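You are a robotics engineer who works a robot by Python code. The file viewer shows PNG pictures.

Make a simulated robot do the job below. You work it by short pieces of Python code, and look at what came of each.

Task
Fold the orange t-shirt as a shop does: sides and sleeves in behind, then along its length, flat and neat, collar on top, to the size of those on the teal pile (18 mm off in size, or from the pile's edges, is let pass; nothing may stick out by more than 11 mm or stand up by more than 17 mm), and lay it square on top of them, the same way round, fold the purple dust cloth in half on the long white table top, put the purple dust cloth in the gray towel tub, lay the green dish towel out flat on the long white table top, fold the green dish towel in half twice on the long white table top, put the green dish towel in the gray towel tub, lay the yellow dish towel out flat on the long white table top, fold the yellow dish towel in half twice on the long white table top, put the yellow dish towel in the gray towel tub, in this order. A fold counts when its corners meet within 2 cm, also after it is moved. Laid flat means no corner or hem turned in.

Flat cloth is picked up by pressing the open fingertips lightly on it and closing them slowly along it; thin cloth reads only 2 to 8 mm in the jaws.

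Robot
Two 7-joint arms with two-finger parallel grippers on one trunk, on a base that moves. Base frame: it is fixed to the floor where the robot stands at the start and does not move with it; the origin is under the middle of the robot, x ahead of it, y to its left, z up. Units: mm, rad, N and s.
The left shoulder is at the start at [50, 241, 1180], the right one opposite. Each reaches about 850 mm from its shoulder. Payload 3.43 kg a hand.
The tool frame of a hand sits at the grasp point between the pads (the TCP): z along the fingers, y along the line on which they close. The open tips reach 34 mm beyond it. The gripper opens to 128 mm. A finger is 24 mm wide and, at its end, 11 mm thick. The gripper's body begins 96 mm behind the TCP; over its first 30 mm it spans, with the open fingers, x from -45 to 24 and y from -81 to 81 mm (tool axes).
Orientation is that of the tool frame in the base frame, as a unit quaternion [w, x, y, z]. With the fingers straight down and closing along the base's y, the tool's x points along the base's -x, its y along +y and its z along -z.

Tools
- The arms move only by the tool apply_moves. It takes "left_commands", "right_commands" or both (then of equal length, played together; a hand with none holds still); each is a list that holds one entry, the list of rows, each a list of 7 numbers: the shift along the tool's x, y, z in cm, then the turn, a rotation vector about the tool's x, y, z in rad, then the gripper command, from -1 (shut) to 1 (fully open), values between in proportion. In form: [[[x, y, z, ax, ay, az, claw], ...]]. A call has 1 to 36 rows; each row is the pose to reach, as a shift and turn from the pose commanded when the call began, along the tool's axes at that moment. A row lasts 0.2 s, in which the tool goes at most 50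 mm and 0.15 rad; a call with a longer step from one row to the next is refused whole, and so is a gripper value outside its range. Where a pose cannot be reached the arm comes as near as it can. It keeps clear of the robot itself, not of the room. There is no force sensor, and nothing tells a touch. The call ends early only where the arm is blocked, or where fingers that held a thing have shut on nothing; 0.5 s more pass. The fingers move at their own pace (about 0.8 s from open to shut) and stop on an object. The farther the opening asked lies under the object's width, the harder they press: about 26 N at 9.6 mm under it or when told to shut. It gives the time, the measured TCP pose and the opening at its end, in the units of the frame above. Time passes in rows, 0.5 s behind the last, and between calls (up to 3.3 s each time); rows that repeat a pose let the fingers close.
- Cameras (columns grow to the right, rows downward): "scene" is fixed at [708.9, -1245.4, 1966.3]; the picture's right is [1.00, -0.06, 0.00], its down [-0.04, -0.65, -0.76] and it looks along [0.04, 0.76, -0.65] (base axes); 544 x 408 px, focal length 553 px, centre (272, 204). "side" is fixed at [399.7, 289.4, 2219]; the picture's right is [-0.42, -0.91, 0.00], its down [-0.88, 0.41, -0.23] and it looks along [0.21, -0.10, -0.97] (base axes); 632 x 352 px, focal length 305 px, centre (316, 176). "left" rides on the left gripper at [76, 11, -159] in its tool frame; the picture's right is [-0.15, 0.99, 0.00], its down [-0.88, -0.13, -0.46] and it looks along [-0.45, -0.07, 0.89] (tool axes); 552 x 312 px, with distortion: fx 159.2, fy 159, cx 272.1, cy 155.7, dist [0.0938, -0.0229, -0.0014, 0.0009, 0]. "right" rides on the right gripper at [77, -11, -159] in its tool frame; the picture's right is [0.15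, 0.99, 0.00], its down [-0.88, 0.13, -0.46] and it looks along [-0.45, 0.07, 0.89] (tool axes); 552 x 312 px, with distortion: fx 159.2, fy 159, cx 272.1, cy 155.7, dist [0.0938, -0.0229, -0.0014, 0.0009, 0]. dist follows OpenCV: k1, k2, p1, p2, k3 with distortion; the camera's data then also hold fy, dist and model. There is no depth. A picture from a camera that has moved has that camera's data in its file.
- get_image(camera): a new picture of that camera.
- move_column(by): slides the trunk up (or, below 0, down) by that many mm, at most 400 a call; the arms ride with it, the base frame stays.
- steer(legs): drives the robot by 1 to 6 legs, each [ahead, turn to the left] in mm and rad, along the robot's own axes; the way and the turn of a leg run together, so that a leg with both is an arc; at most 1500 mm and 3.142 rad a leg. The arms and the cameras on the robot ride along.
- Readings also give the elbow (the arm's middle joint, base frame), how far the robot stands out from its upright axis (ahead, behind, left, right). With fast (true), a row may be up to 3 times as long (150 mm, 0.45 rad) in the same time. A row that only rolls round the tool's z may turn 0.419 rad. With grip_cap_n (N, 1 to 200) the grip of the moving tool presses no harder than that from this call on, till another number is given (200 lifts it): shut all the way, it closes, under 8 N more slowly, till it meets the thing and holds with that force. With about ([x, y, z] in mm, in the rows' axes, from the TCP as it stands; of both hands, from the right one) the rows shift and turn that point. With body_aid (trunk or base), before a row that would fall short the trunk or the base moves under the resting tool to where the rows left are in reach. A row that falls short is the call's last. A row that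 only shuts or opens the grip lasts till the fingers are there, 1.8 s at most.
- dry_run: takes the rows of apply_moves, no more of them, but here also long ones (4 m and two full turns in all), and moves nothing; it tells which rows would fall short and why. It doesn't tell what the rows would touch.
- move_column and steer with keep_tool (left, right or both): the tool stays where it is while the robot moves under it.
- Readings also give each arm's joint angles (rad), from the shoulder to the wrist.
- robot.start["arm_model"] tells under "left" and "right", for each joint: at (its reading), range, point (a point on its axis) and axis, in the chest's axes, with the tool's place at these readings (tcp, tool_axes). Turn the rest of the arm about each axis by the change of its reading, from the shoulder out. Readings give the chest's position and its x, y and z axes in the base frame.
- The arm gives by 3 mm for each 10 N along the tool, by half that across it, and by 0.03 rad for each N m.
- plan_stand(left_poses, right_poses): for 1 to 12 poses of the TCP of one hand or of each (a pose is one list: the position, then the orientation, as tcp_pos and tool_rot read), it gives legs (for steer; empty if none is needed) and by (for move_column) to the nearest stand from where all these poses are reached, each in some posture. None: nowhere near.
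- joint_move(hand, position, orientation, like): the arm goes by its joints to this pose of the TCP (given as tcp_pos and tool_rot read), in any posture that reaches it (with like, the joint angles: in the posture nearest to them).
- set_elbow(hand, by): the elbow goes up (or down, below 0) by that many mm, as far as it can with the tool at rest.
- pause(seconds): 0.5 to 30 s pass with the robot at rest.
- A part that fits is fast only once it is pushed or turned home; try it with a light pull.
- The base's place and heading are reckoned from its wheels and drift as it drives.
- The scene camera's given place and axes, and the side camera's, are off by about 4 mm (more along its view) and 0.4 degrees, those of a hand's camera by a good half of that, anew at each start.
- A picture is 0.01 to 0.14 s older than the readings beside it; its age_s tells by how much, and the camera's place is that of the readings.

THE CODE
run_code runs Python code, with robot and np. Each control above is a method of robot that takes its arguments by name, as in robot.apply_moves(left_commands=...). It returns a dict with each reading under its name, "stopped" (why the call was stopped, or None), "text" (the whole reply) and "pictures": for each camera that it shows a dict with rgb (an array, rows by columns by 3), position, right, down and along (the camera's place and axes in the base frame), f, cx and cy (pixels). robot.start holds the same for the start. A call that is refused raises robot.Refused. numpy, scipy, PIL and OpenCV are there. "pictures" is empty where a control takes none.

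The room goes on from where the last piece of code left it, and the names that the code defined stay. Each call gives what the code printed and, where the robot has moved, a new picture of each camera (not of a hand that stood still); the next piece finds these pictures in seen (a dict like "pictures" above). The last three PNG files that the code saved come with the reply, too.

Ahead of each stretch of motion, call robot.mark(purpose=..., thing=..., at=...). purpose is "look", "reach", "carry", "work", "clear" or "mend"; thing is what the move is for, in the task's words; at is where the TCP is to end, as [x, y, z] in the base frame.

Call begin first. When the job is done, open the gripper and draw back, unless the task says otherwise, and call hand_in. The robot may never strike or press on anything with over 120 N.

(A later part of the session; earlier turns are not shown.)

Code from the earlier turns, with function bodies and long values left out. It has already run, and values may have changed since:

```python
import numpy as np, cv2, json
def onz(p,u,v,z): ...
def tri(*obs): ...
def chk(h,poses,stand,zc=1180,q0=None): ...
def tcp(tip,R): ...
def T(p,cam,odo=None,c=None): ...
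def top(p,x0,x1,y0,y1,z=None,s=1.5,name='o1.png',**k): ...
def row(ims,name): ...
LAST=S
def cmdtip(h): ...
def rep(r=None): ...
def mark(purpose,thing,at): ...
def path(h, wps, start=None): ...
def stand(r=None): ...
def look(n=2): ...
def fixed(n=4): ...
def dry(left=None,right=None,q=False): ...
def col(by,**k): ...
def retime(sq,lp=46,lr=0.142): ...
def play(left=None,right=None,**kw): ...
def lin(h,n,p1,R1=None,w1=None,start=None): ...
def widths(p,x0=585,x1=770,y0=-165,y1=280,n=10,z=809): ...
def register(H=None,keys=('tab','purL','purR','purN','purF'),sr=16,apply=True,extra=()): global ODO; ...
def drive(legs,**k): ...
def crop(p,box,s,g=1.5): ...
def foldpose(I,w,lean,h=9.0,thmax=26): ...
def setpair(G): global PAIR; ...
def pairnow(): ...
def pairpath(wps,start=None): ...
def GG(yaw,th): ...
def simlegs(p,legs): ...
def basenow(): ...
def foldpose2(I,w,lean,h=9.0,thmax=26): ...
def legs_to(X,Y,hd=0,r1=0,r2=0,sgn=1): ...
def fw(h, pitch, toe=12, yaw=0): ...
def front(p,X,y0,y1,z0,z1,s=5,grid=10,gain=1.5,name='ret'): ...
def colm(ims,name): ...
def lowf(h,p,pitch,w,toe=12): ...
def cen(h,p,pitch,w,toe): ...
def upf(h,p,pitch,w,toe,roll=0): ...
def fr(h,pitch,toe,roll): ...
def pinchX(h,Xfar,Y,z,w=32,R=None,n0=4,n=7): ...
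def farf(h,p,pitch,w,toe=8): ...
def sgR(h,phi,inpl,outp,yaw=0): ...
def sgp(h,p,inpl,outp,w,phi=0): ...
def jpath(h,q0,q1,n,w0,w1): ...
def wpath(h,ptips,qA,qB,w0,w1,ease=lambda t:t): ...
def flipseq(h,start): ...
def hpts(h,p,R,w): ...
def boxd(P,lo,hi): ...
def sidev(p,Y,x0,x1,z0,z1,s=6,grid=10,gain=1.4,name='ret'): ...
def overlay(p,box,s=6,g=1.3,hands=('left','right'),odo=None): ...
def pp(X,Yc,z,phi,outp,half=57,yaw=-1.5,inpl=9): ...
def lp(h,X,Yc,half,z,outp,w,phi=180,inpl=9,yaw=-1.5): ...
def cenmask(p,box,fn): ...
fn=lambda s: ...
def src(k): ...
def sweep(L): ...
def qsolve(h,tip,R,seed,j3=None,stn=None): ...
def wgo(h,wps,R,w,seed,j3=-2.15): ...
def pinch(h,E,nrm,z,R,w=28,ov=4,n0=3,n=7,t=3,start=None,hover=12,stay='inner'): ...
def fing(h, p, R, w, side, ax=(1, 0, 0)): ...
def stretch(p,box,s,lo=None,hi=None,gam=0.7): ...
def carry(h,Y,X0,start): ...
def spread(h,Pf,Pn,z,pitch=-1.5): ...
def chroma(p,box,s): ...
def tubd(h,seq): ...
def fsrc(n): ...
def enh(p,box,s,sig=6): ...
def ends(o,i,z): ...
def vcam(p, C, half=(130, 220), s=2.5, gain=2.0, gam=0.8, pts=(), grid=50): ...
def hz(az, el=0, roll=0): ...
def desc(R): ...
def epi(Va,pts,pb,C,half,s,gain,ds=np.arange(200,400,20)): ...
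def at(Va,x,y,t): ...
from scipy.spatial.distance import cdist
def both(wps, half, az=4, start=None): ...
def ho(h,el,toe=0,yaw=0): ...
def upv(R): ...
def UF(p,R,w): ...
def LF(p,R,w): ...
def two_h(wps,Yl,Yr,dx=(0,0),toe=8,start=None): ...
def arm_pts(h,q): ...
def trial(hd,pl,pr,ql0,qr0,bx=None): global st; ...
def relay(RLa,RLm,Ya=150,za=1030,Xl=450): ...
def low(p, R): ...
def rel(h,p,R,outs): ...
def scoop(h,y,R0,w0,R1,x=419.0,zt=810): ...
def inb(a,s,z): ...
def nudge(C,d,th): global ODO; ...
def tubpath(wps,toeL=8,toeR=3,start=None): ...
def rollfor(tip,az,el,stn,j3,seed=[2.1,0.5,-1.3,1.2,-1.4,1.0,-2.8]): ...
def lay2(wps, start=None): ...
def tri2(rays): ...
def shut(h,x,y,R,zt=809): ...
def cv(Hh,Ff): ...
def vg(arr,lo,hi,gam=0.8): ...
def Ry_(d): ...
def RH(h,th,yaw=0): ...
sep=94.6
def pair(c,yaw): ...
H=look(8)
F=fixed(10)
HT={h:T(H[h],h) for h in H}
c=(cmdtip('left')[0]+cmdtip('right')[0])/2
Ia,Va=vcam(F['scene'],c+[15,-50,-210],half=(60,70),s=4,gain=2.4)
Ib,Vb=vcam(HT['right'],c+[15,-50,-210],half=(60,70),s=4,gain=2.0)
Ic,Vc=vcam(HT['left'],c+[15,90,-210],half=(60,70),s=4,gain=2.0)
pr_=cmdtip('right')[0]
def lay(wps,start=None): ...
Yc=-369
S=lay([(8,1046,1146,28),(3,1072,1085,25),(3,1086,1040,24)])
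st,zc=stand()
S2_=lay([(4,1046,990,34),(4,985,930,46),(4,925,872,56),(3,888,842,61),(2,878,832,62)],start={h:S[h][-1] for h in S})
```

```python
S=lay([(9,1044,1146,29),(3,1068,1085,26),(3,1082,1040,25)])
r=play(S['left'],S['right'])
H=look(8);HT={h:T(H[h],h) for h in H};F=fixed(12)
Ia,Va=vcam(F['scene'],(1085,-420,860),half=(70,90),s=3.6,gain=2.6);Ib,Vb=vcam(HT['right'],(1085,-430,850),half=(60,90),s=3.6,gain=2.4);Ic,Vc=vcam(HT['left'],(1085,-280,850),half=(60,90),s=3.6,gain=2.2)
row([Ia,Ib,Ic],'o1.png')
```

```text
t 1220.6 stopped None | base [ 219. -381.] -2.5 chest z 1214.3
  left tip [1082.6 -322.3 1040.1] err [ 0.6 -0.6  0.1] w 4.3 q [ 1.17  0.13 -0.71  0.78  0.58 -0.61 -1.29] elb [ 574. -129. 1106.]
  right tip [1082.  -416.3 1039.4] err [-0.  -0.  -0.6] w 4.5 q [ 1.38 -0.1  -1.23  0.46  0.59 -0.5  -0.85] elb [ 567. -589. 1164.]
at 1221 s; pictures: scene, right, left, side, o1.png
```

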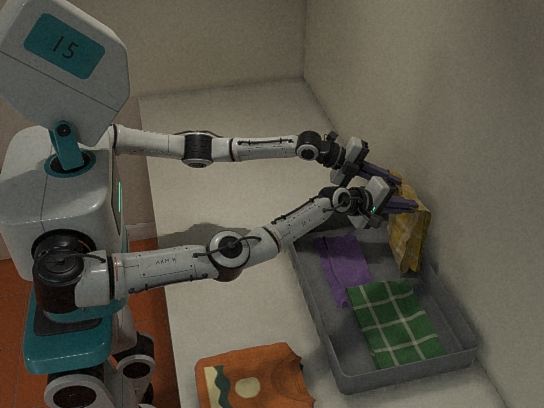

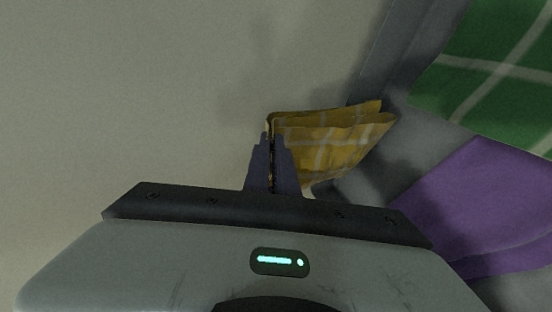

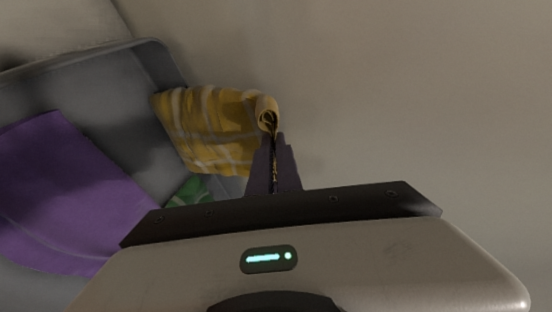

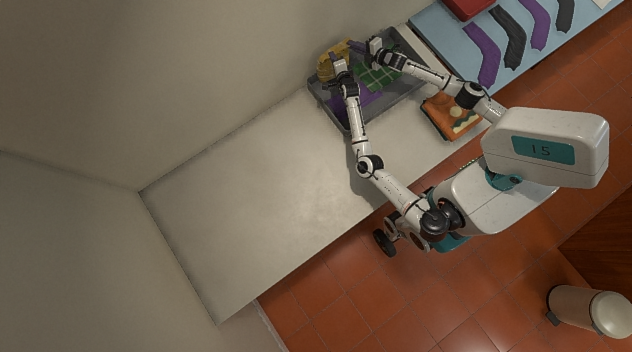

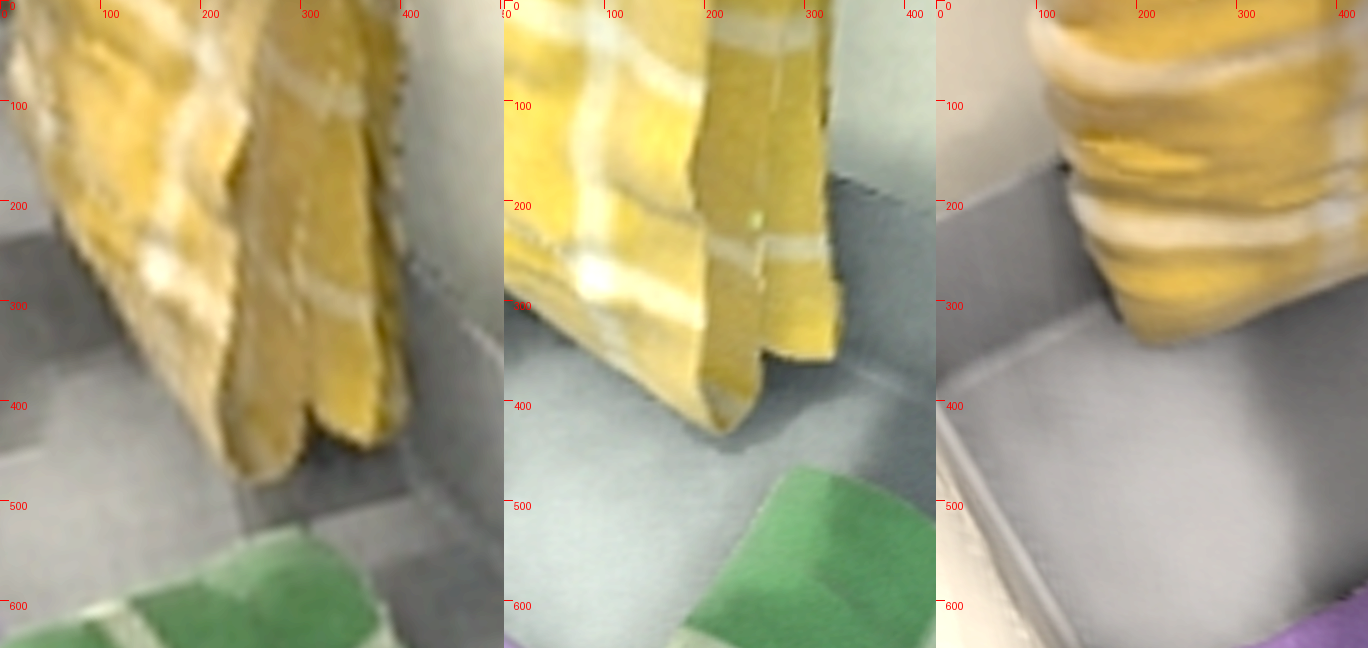

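```python
pr_=cmdtip('right')[0]
for nm,a,b_ in(('lower',(255,484),(220,433)),('top',(375,446),(330,358)),('green',(292,525),(293,465))):
    p,e=tri(Va(*a),Vb(*b_));print(nm,p.round(),e,(p-pr_).round())
print('floor/wall line',onz(*Vb(400,392),805.5).round(),onz(*Vc(100,350),805.5).round(),onz(*Va(470,510),805.5).round())
```

```text
lower [1072. -440.  820.] [1.1, 1.1] [ -10.  -24. -220.]
top [1100. -459.  836.] [0.2, 0.2] [  18.  -43. -204.]
green [1068. -465.  828.] [0.2, 0.2] [ -14.  -49. -212.]
floor/wall line [1119. -477.  806.] [1121. -259.  806.] [1126. -470.  806.]
at 1221 s; pictures: none, as the robot has not moved
```

```python
Yc=-367
S2_=lay([(2,1090,1027,24),(3,1045,988,32),(4,985,936,44),(4,926,880,55),(3,890,848,62)])
S3_=lay([(2,872,834,64)],start={h:S2_[h][-1] for h in S2_})
for h in S2_: print(h,tubd(h,S2_[h][-4:]+S3_[h]))
assert dry(S2_['left']+S3_['left'],S2_['right']+S3_['right'])
r=play(S2_['left'],S2_['right'])
H=look(10);HT={h:T(H[h],h) for h in H};F=fixed(12)
row([vcam(F['scene'],(980,-400,830),half=(160,120),s=2.4,gain=2.6)[0],vcam(HT['right'],(960,-430,820),half=(90,120),s=2.4,gain=2.6)[0]],'o1.png')
row([top(F['side'],800,1140,-520,-200,z=815,s=2,name='ret',grid=20,gain=2.0),vcam(HT['left'],(960,-280,820),half=(100,140),s=2.4,gain=2.4)[0]],'o2.png')
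```

```text
left [48, 41, 38, 38, 32, 22]
right [54, 48, 46, 42, 32, 22]
left steps (np.float64(21.5), 0.055) right steps (np.float64(21.5), 0.055) every row is in reach
t 1225.1 stopped None | base [ 219. -381.] -2.5 chest z 1213.7
  left tip [ 890.3 -320.   847.7] err [ 0.3 -0.3 -0.3] w 4.3 q [ 0.84  0.29 -0.73  1.27  0.71 -1.22 -1.04] elb [ 519.  -77. 1024.]
  right tip [ 889.2 -414.   848.3] err [-0.8  0.3  0.3] w 4.5 q [ 1.17  0.17 -1.31  1.09  0.88 -1.09 -0.71] elb [ 549. -669. 1099.]
at 1225 s; pictures: scene, right, left, side, o1.png, o2.png
```

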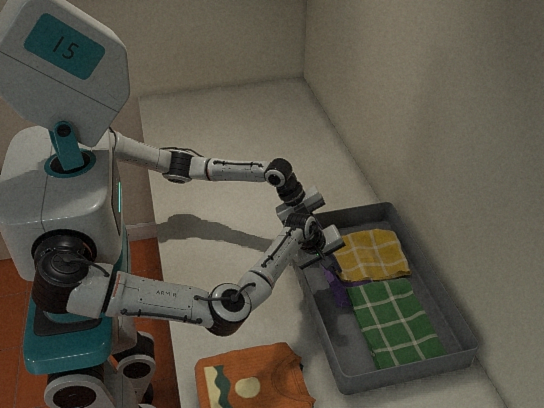

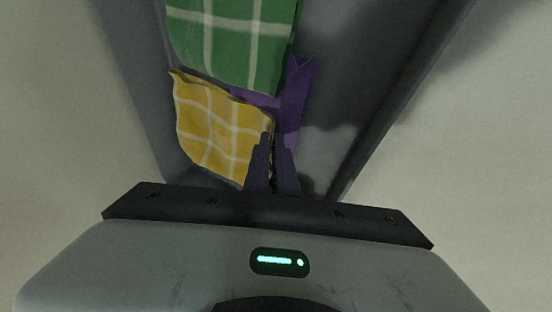

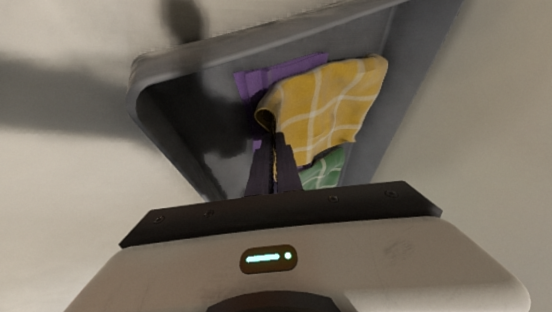

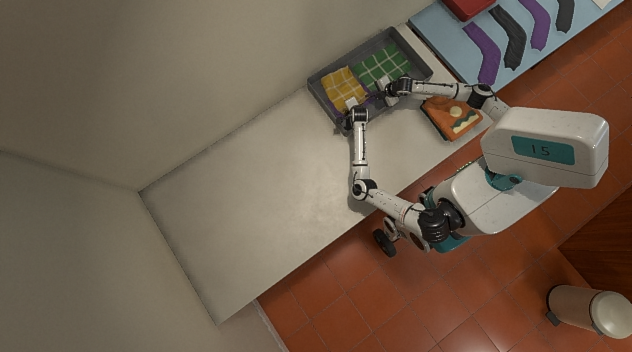

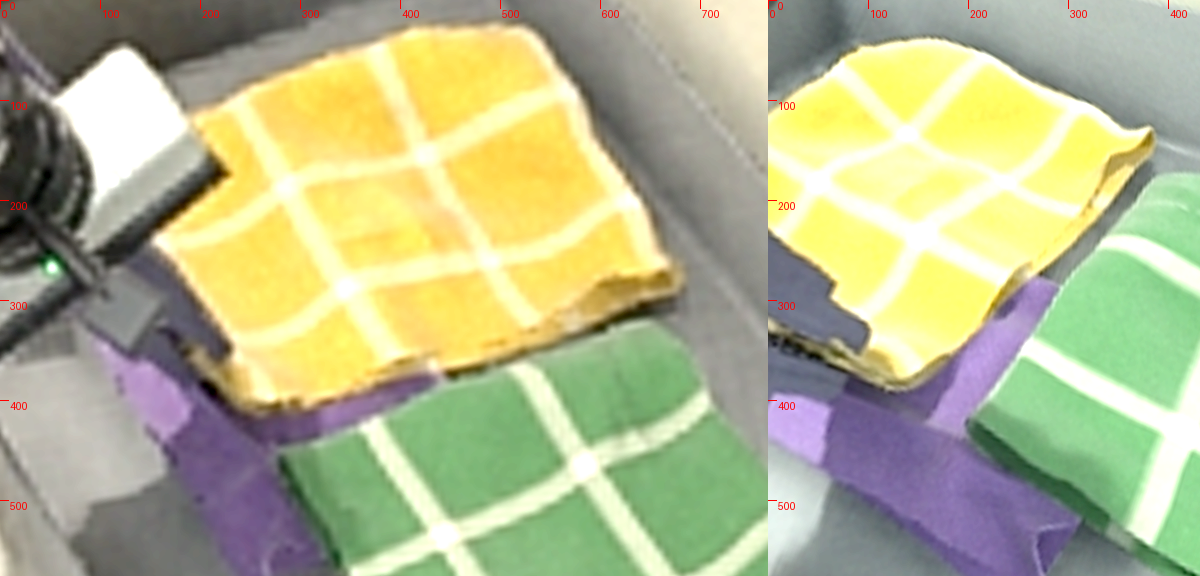

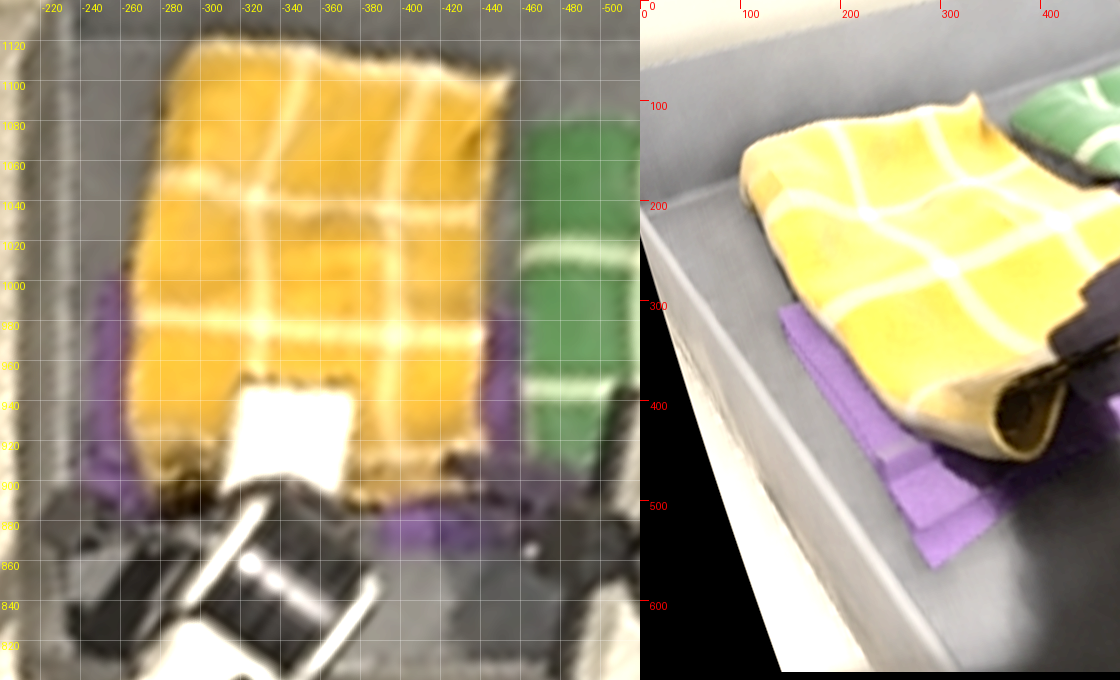

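```python
for th in (56,59,62):
    S3_=lay([(3,882,829,th)])
    out={}
    for h,sg in(('left',1),('right',-1)):
        p,R,_=S3_[h][-1];p=p-upv(R)*2.2;R2=RH(h,th+6,0)
        s=rel(h,p,R,[(1,(0,0,0),18)])[:4]
        s+=path(h,[(4,*LF(p+[-28,0,3],R2,22)),(4,*LF(p+[-46,0,58],R2,26))],start=s[-1]);out[h]=s
        print(th,h,tubd(h,S3_[h]+s),[round(hpts(h,*x)[:,2].min()) for x in (S3_[h]+s)[2:11]])
    print([round(cdist(hpts('left',*a),hpts('right',*b_)).min()) for a,b_ in zip(out['left'],out['right'])][::3])
```

```text
56 left [34, 26, 23, 16, 19, 20, 21, 18, 12, 5, 2, 6, 17, 17, 20] [820, 815, 817, 818, 819, 819, 820, 821, 822]
56 right [36, 26, 22, 16, 18, 20, 21, 18, 12, 5, 1, 10, 17, 17, 21] [821, 817, 818, 819, 820, 820, 821, 822, 824]
[70, 70, 70, 70]
59 left [35, 29, 25, 18, 21, 23, 24, 21, 15, 9, 4, 9, 18, 18, 21] [820, 816, 817, 819, 819, 819, 820, 822, 823]
59 right [36, 28, 25, 18, 21, 22, 23, 20, 14, 9, 4, 13, 18, 18, 22] [822, 817, 819, 820, 820, 821, 822, 823, 824]
[70, 70, 70, 70]
62 left [35, 31, 28, 21, 24, 25, 26, 24, 18, 13, 7, 12, 19, 19, 22] [821, 817, 818, 819, 820, 820, 821, 822, 823]
62 right [37, 31, 28, 20, 23, 25, 26, 23, 18, 13, 8, 16, 19, 19, 24] [822, 818, 820, 820, 821, 821, 822, 824, 825]
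[70, 70, 70, 70]
at 1225 s; pictures: none, as the robot has not moved
```

```python
th=62;S3_=lay([(3,883,829,th)]);out={}
for h,sg in(('left',1),('right',-1)):
    p,R,_=S3_[h][-1];p=p-upv(R)*2.2;R2=RH(h,th+7,0)
    s=rel(h,p,R,[(1,(0,0,0),18)])[:4]
    s+=path(h,[(5,*LF(p+[-27,0,3],R2,22)),(5,*LF(p+[-44,sg*6,66],R2,28))],start=s[-1]);out[h]=s
    print(h,tubd(h,S3_[h]+s))
assert dry(S3_['left']+out['left'],S3_['right']+out['right'])
play(S3_['left'],S3_['right'],show=False)
mark('clear','yellow dish towel',tcp(*out['right'][-1][:2]))
r=play(out['left'],out['right'])
H=look(24);HT={h:T(H[h],h) for h in H};F=fixed(24)
Ib,Vb=vcam(HT['right'],(865,-432,815),half=(40,34),s=10,gain=3.4,gam=0.75);Id,Vd=vcam(F['scene'],(870,-432,815),half=(40,42),s=8,gain=3.2)
row([Ib,Id],'o1.png')
row([top(F['side'],800,1140,-520,-200,z=815,s=2,name='ret',grid=20,gain=2.0),vcam(HT['left'],(900,-290,820),half=(90,110),s=3,gain=2.4)[0]],'o2.png')
```

```text
left [35, 32, 29, 22, 25, 26, 27, 26, 22, 18, 15, 10, 12, 24, 23, 27, 31]
right [38, 31, 29, 21, 24, 26, 27, 25, 22, 18, 14, 11, 15, 24, 22, 28, 31]
left steps (np.float64(19.1), 0.036) right steps (np.float64(19.1), 0.036) every row is in reach
t 1230.2 stopped None | base [ 219. -381.] -2.5 chest z 1213.7
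  left tip [ 850.  -313.8  899.5] err [-0.2 -0.1  0.5] w 28.5 q [ 0.9   0.33 -0.69  1.42  0.81 -1.48 -0.95] elb [ 528.  -66. 1040.]
  right tip [ 850.1 -420.7  899.5] err [-0.  -0.4  0.5] w 27.6 q [ 1.24  0.22 -1.24  1.23  1.01 -1.33 -0.7 ] elb [ 552. -688. 1119.]
at 1230 s; pictures: scene, right, left, side, o1.png, o2.png
```

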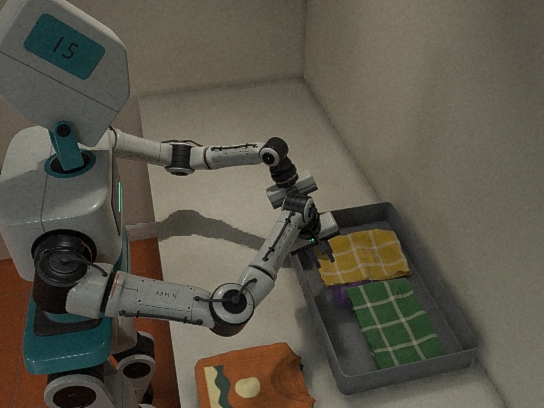

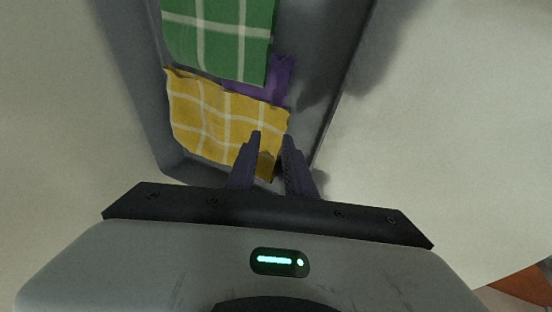

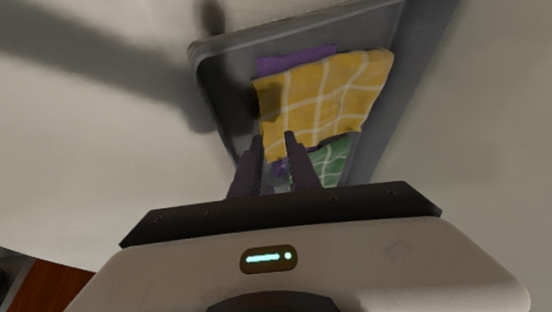

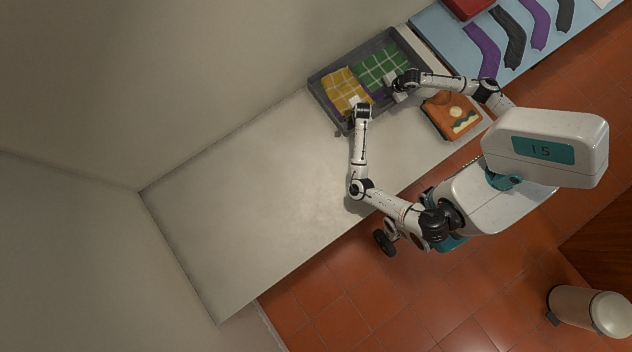

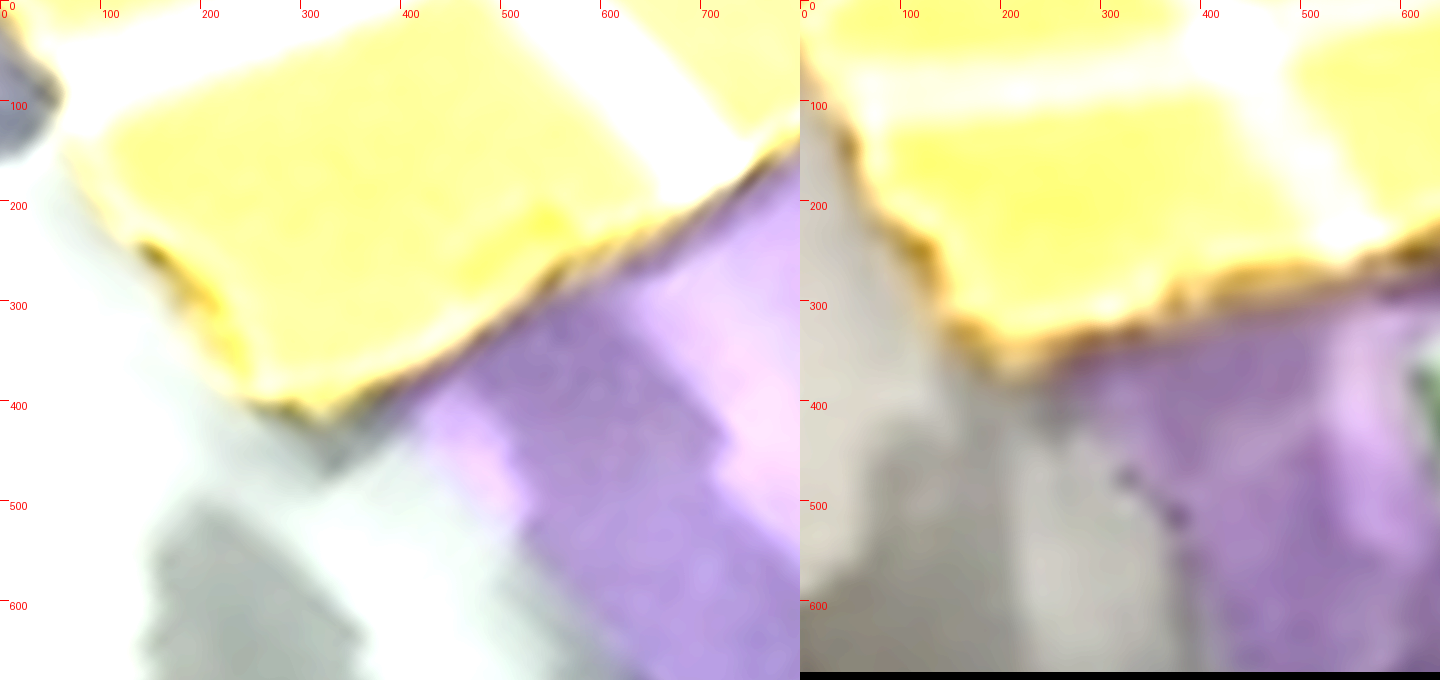

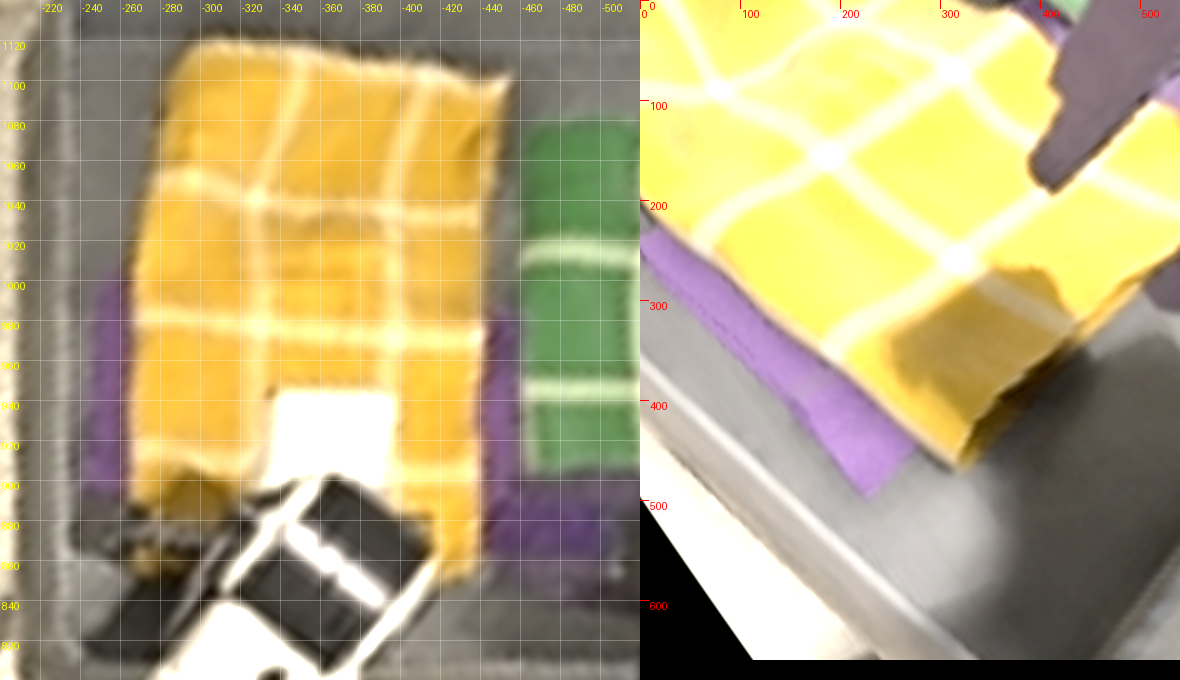

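```python
H=look(50);HT={h:T(H[h],h) for h in H}
Ib,Vb=vcam(HT['right'],(858,-430,812),half=(26,22),s=14,gain=1.9,gam=0.8);Ia,Va=vcam(HT['left'],(858,-430,812),half=(26,22),s=14,gain=1.6,gam=0.8)
row([Ib,Ia],'o1.png')
Id,Vd=vcam(F['scene'],(858,-430,812),half=(26,22),s=14,gain=2.0);Ie,Ve=vcam(F['side'],(858,-430,812),half=(26,22),s=14,gain=1.4)
row([Id,Ie],'o2.png')
print(np.round(HT['right']['position']),np.round(HT['left']['position']))
```

```text
[ 796. -530. 1069.] [ 801. -180. 1054.]
at 1230 s; pictures: o1.png, o2.png
```

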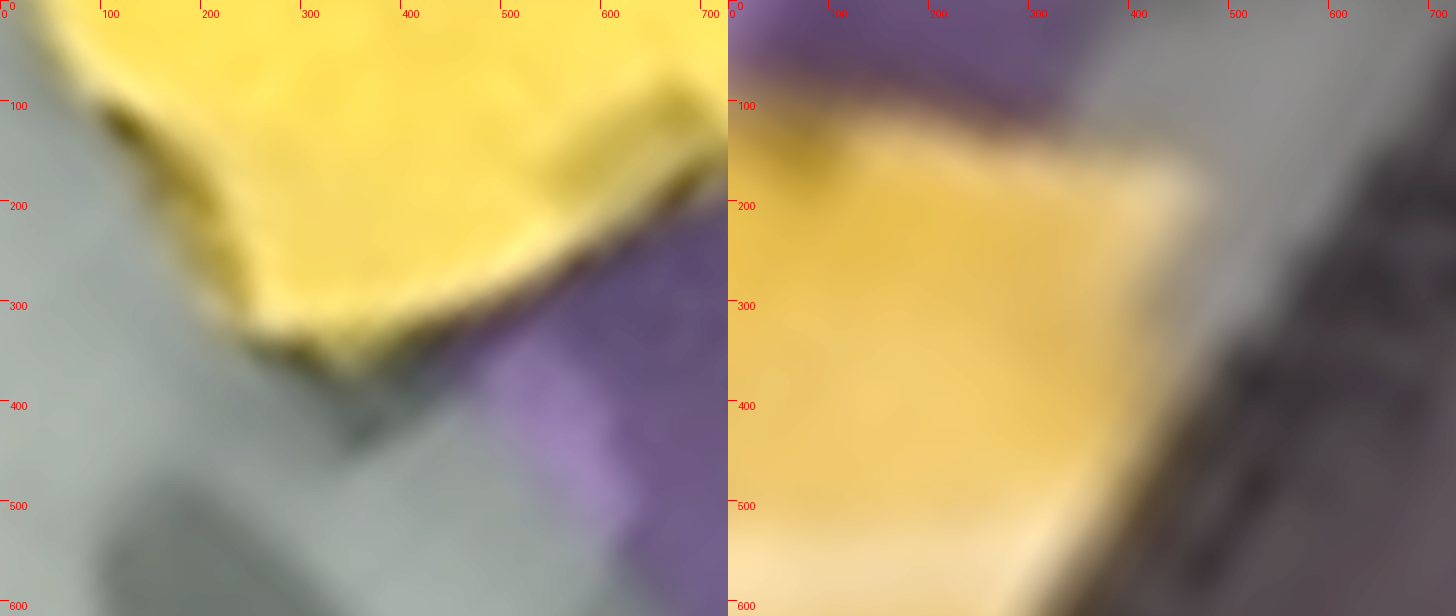

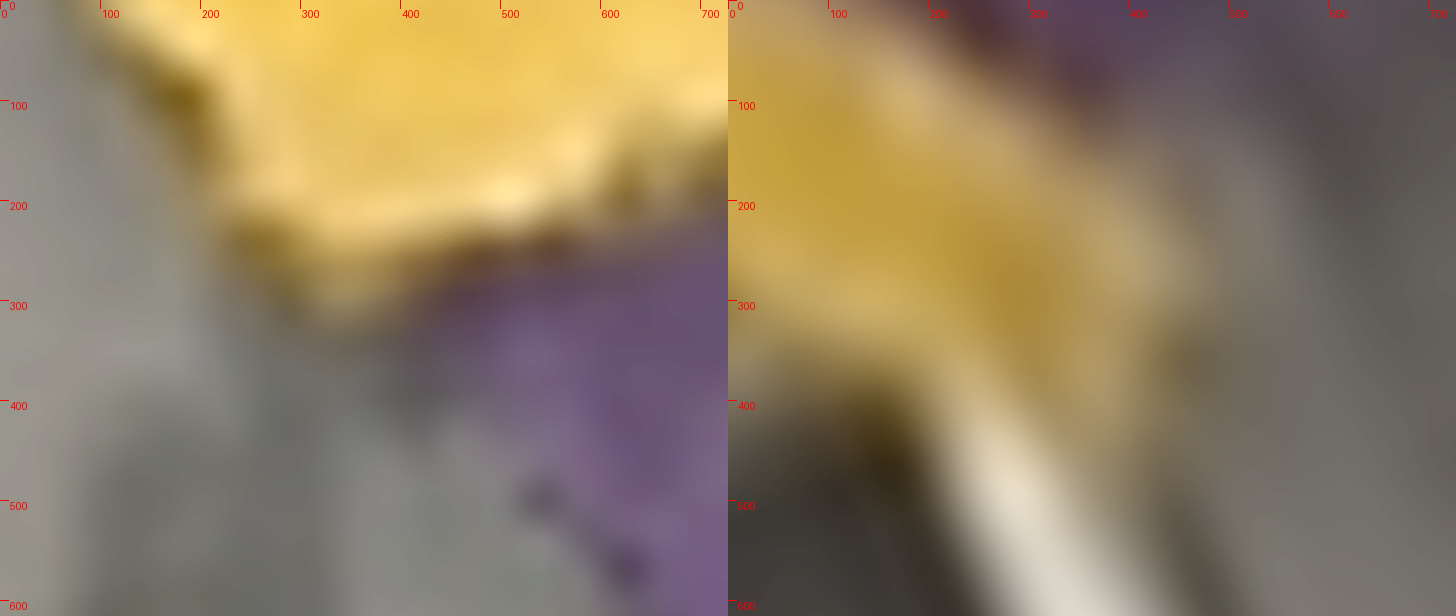

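```python
print('4',tri(Vb(255,322),Va(474,178)),tri(Vb(255,322),Vd(222,200)))
print('3',tri(Vb(338,372),Vd(345,325)))
for nm,a in(('low',(228,338)),('3',(338,372)),('4',(255,322))):
    print(nm,[onz(*Vb(*a),z).round(1).tolist() for z in (807,811,815,820,825)])
row([top(HT['right'],835,915,-520,-400,z=811,s=7,name='ret',grid=10,gain=2.6),top(HT['left'],835,925,-300,-225,z=809,s=6.2,name='ret',grid=10,gain=2.2)],'o1.png')
top(HT['right'],860,1120,-660,-400,z=815,s=3,grid=20,gain=2.0,name='o2.png')
```

```text
4 (array([ 849.366, -431.666,  824.292]), [1.1, 1.1]) (array([ 845.003, -436.564,  836.556]), [0.6, 0.6])
3 (array([ 853.207, -435.774,  818.25 ]), [0.8, 0.8])
low [[849.6, -424.9, 807.0], [848.8, -426.5, 811.0], [847.9, -428.1, 815.0], [846.9, -430.1, 820.0], [845.9, -432.1, 825.0]]
3 [[855.0, -431.4, 807.0], [854.0, -432.9, 811.0], [853.1, -434.4, 815.0], [852.0, -436.3, 820.0], [850.9, -438.2, 825.0]]
4 [[851.9, -424.8, 807.0], [851.1, -426.4, 811.0], [850.2, -428.0, 815.0], [849.1, -430.0, 820.0], [848.1, -432.0, 825.0]]
at 1230 s; pictures: o1.png, o2.png
```

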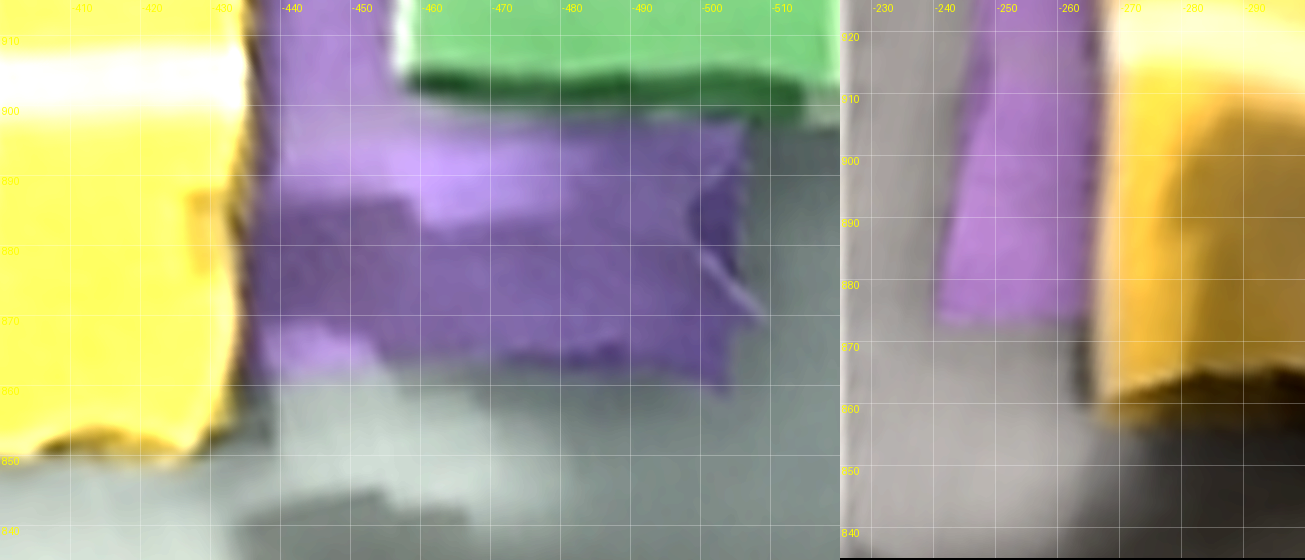

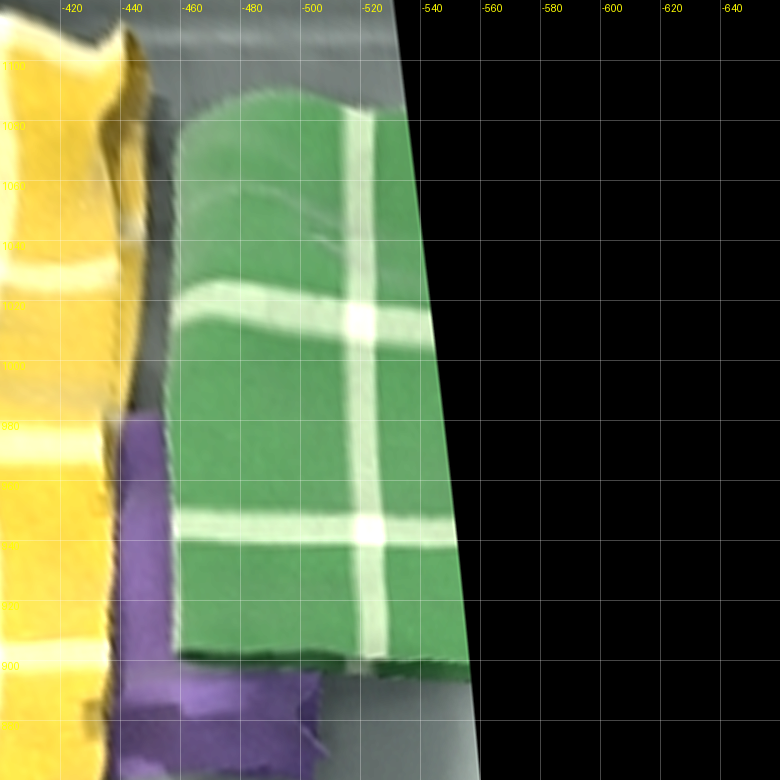

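```python
Hlast=HT
l=path('left',[(4,(815,-300,975),RH('left',62,0),60),(7,(650,-250,1050),RH('left',44,0),128)])
rr=path('right',[(4,(815,-440,975),RH('right',62,0),60),(7,(650,-500,1050),RH('right',44,0),128)])
print(tubd('left',l),tubd('right',rr),min(round(cdist(hpts('left',*a),hpts('right',*b_)).min()) for a,b_ in zip(l,rr)))
print(round(hpts('right',*rr[-1])[:,2].min()))
assert dry(l,rr)
mark('clear','yellow dish towel',tcp(*rr[-1][:2]))
r=play(l,rr)
H=look(24);HT={h:T(H[h],h) for h in H};F=fixed(30)
row([top(F['side'],780,1140,-770,-190,z=815,s=1.5,grid=50,gain=1.7,name='ret'),vcam(F['scene'],(960,-480,815),half=(190,230),s=1.3,gain=2.2)[0]],'o1.png')
row([top(F['side'],430,760,-850,-550,z=862,s=2.2,grid=50,gain=1.4,name='ret'),stretch(F['scene'],(180,325,330,408),5,10,170)],'o2.png')
```

```text
[28, 35, 55, 72, 86, 107, 134, 162, 188, 206, 214] [28, 36, 56, 73, 88, 109, 136, 164, 189, 208, 215] 85
995
left steps (np.float64(37.0), 0.06) right steps (np.float64(37.6), 0.06) left hand would fall short: row 9, 10, 11 (row 9: joint 4 at its end (1 is at the shoulder); short by 5.0 mm and 0.0 rad; the last pose is in reach with the trunk moved by -150.0 mm; with body_aid the robot looks for a place from which the rows are in reach)
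right hand would fall short: row 10, 11 (row 10: joint 4 at its end (1 is at the shoulder); short by 5.0 mm and 0.0 rad; the last pose is in reach with the trunk moved by -100.0 mm; with body_aid the robot looks for a place from which the rows are in reach)
Traceback (most recent call last):
  File "code549", line 6, in <module>
    assert dry(l,rr)
           ~~~^^^^^^
AssertionError
at 1230 s; pictures: scene, side
```

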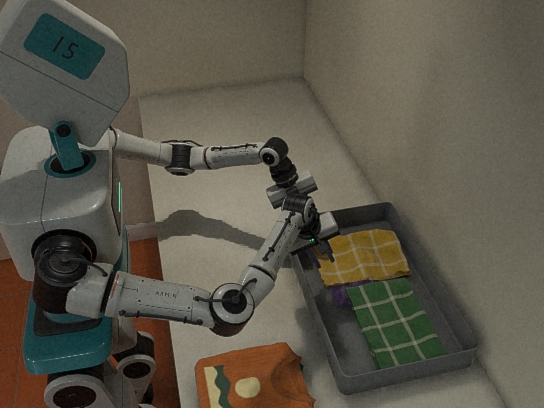

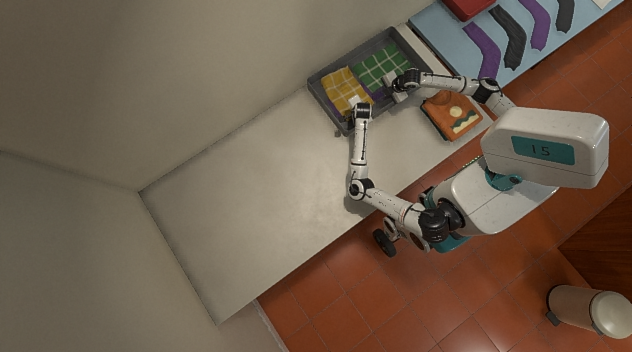

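```python
l=path('left',[(4,(820,-300,975),RH('left',62,0),64),(6,(712,-260,1040),RH('left',48,0),128)])
rr=path('right',[(4,(820,-440,975),RH('right',62,0),64),(6,(712,-490,1040),RH('right',48,0),128)])
assert dry(l,rr)
mark('clear','yellow dish towel',tcp(*rr[-1][:2]))
r=play(l,rr)
H=look(24);HT={h:T(H[h],h) for h in H};F=fixed(30)
row([top(F['side'],780,1140,-770,-190,z=815,s=1.5,grid=50,gain=1.7,name='ret'),vcam(F['scene'],(960,-480,815),half=(190,230),s=1.3,gain=2.2)[0]],'o1.png')
row([top(F['side'],430,760,-850,-550,z=862,s=2.2,grid=50,gain=1.4,name='ret'),stretch(F['scene'],(180,325,330,408),5,10,170)],'o2.png')
```

```text
left steps (np.float64(30.3), 0.054) right steps (np.float64(31.0), 0.054) every row is in reach
t 1232.7 stopped None | base [ 219. -381.] -2.5 chest z 1215.0
  left tip [ 711.5 -260.2 1039.2] err [-0.5 -0.2 -0.8] w 127.9 q [ 0.68  0.68 -0.49  2.4   0.78 -1.69 -0.64] elb [ 460.   36. 1034.]
  right tip [ 711.8 -490.2 1039.7] err [-0.2 -0.2 -0.3] w 127.9 q [ 1.26  0.7  -1.16  2.3   0.83 -1.59 -0.25] elb [ 495. -821. 1147.]
at 1233 s; pictures: scene, right, left, side, o1.png, o2.png
```

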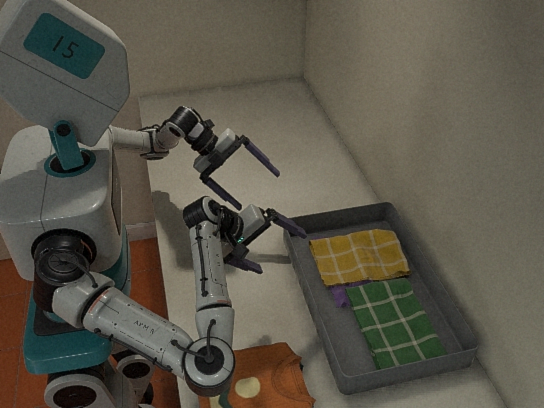

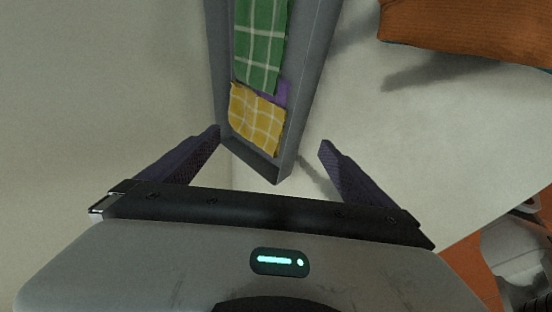

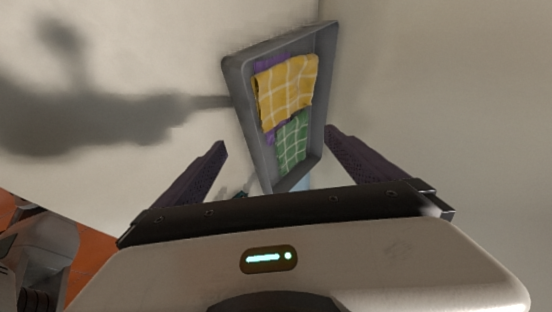

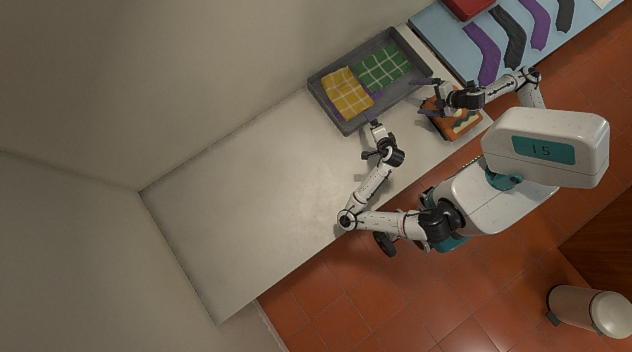

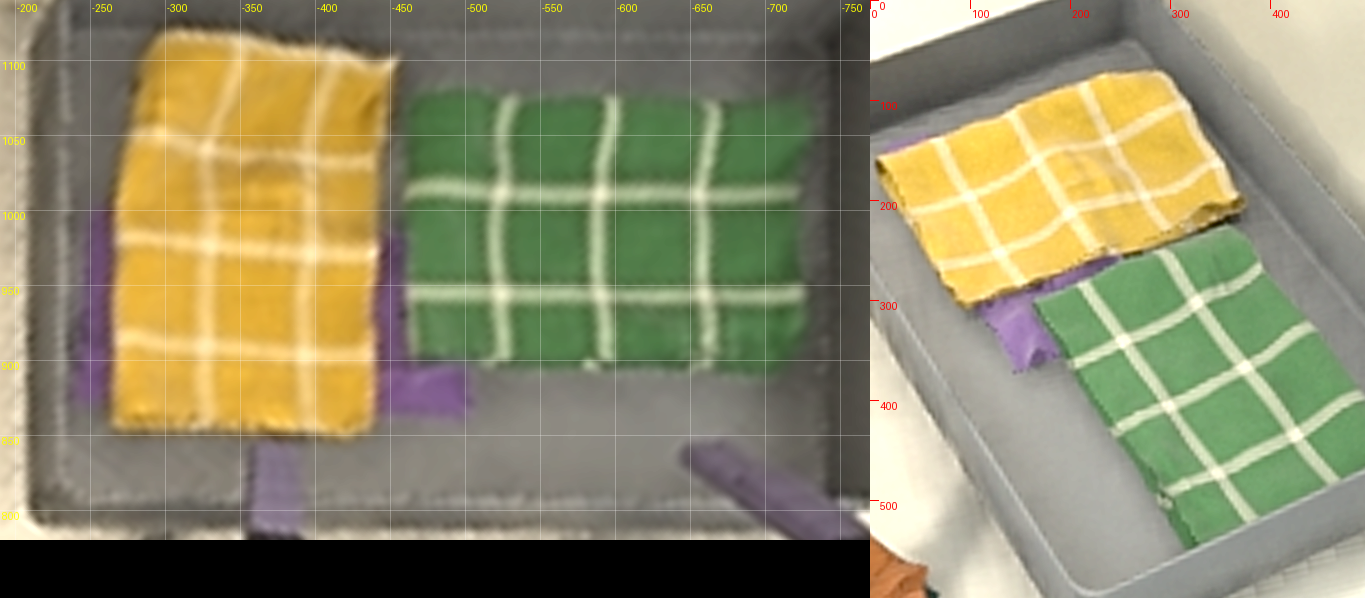

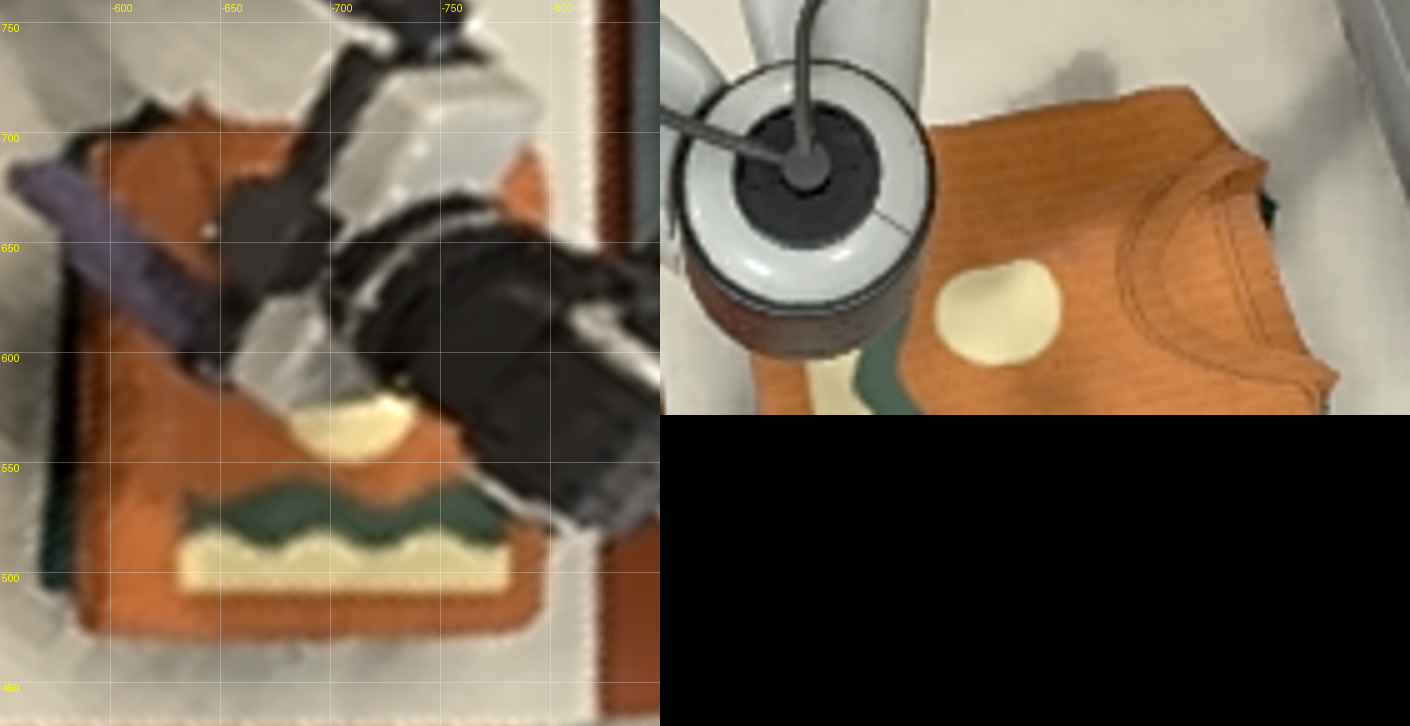

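```python
H=look(50);HT={h:T(H[h],h) for h in H}
Ib2,Vb2=vcam(HT['right'],(852,-430,816),half=(24,20),s=13,gain=1.8,gam=0.8,pts=[(849,-431.7,824),(853,-436,818),(849,-426,809)])
Ig,Vg=vcam(F['scene'],(1090,-448,822),half=(36,30),s=9,gain=2.0)
row([Ib2,Ig],'o1.png')
row([vcam(HT['right'],(900,-712,812),half=(36,30),s=8,gain=2.8)[0],vcam(HT['right'],(870,-503,810),half=(30,30),s=7,gain=2.4)[0],vcam(HT['left'],(880,-245,810),half=(30,30),s=7,gain=2.0)[0]],'o2.png')
print(np.round(HT['right']['position']))
```

```text
[ 600. -600. 1179.]
at 1233 s; pictures: o1.png, o2.png
```

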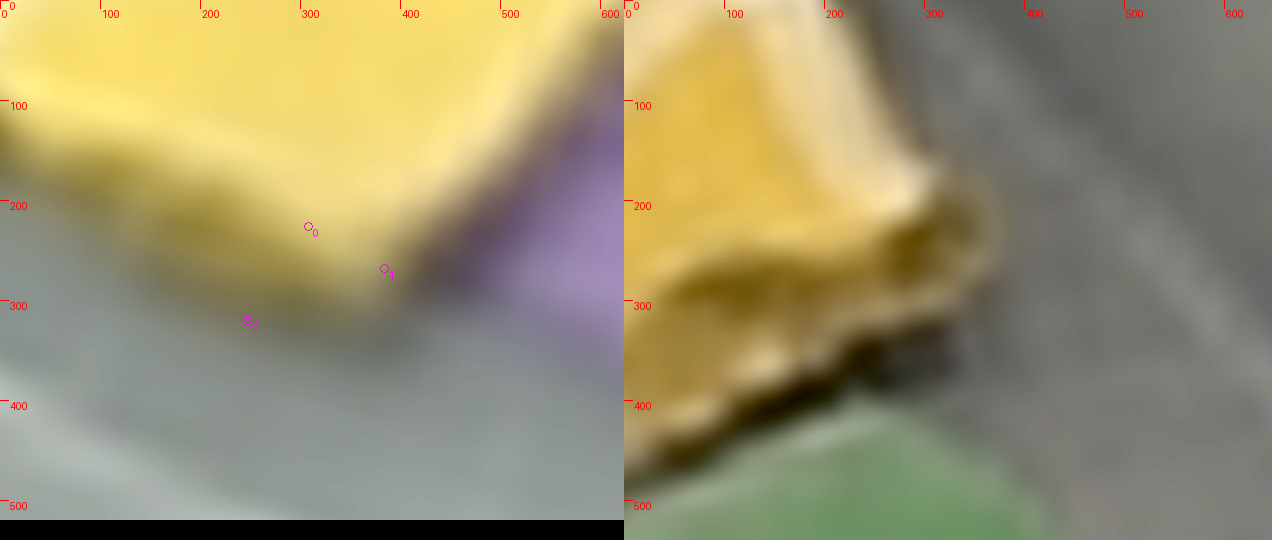

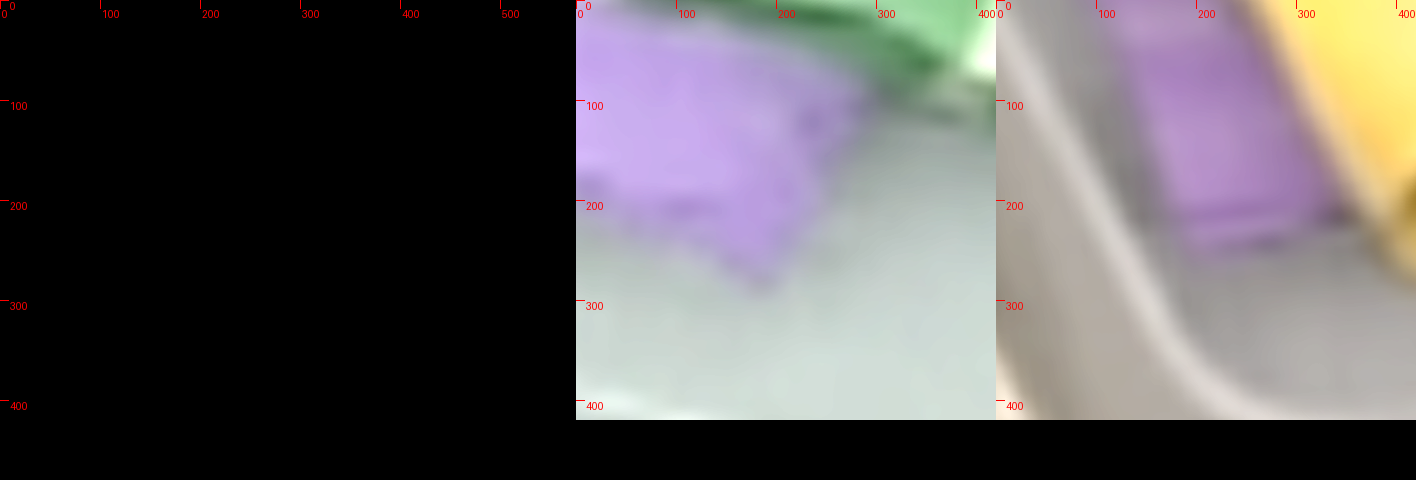

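Request:
hand_in()

```text
Handed in.
```

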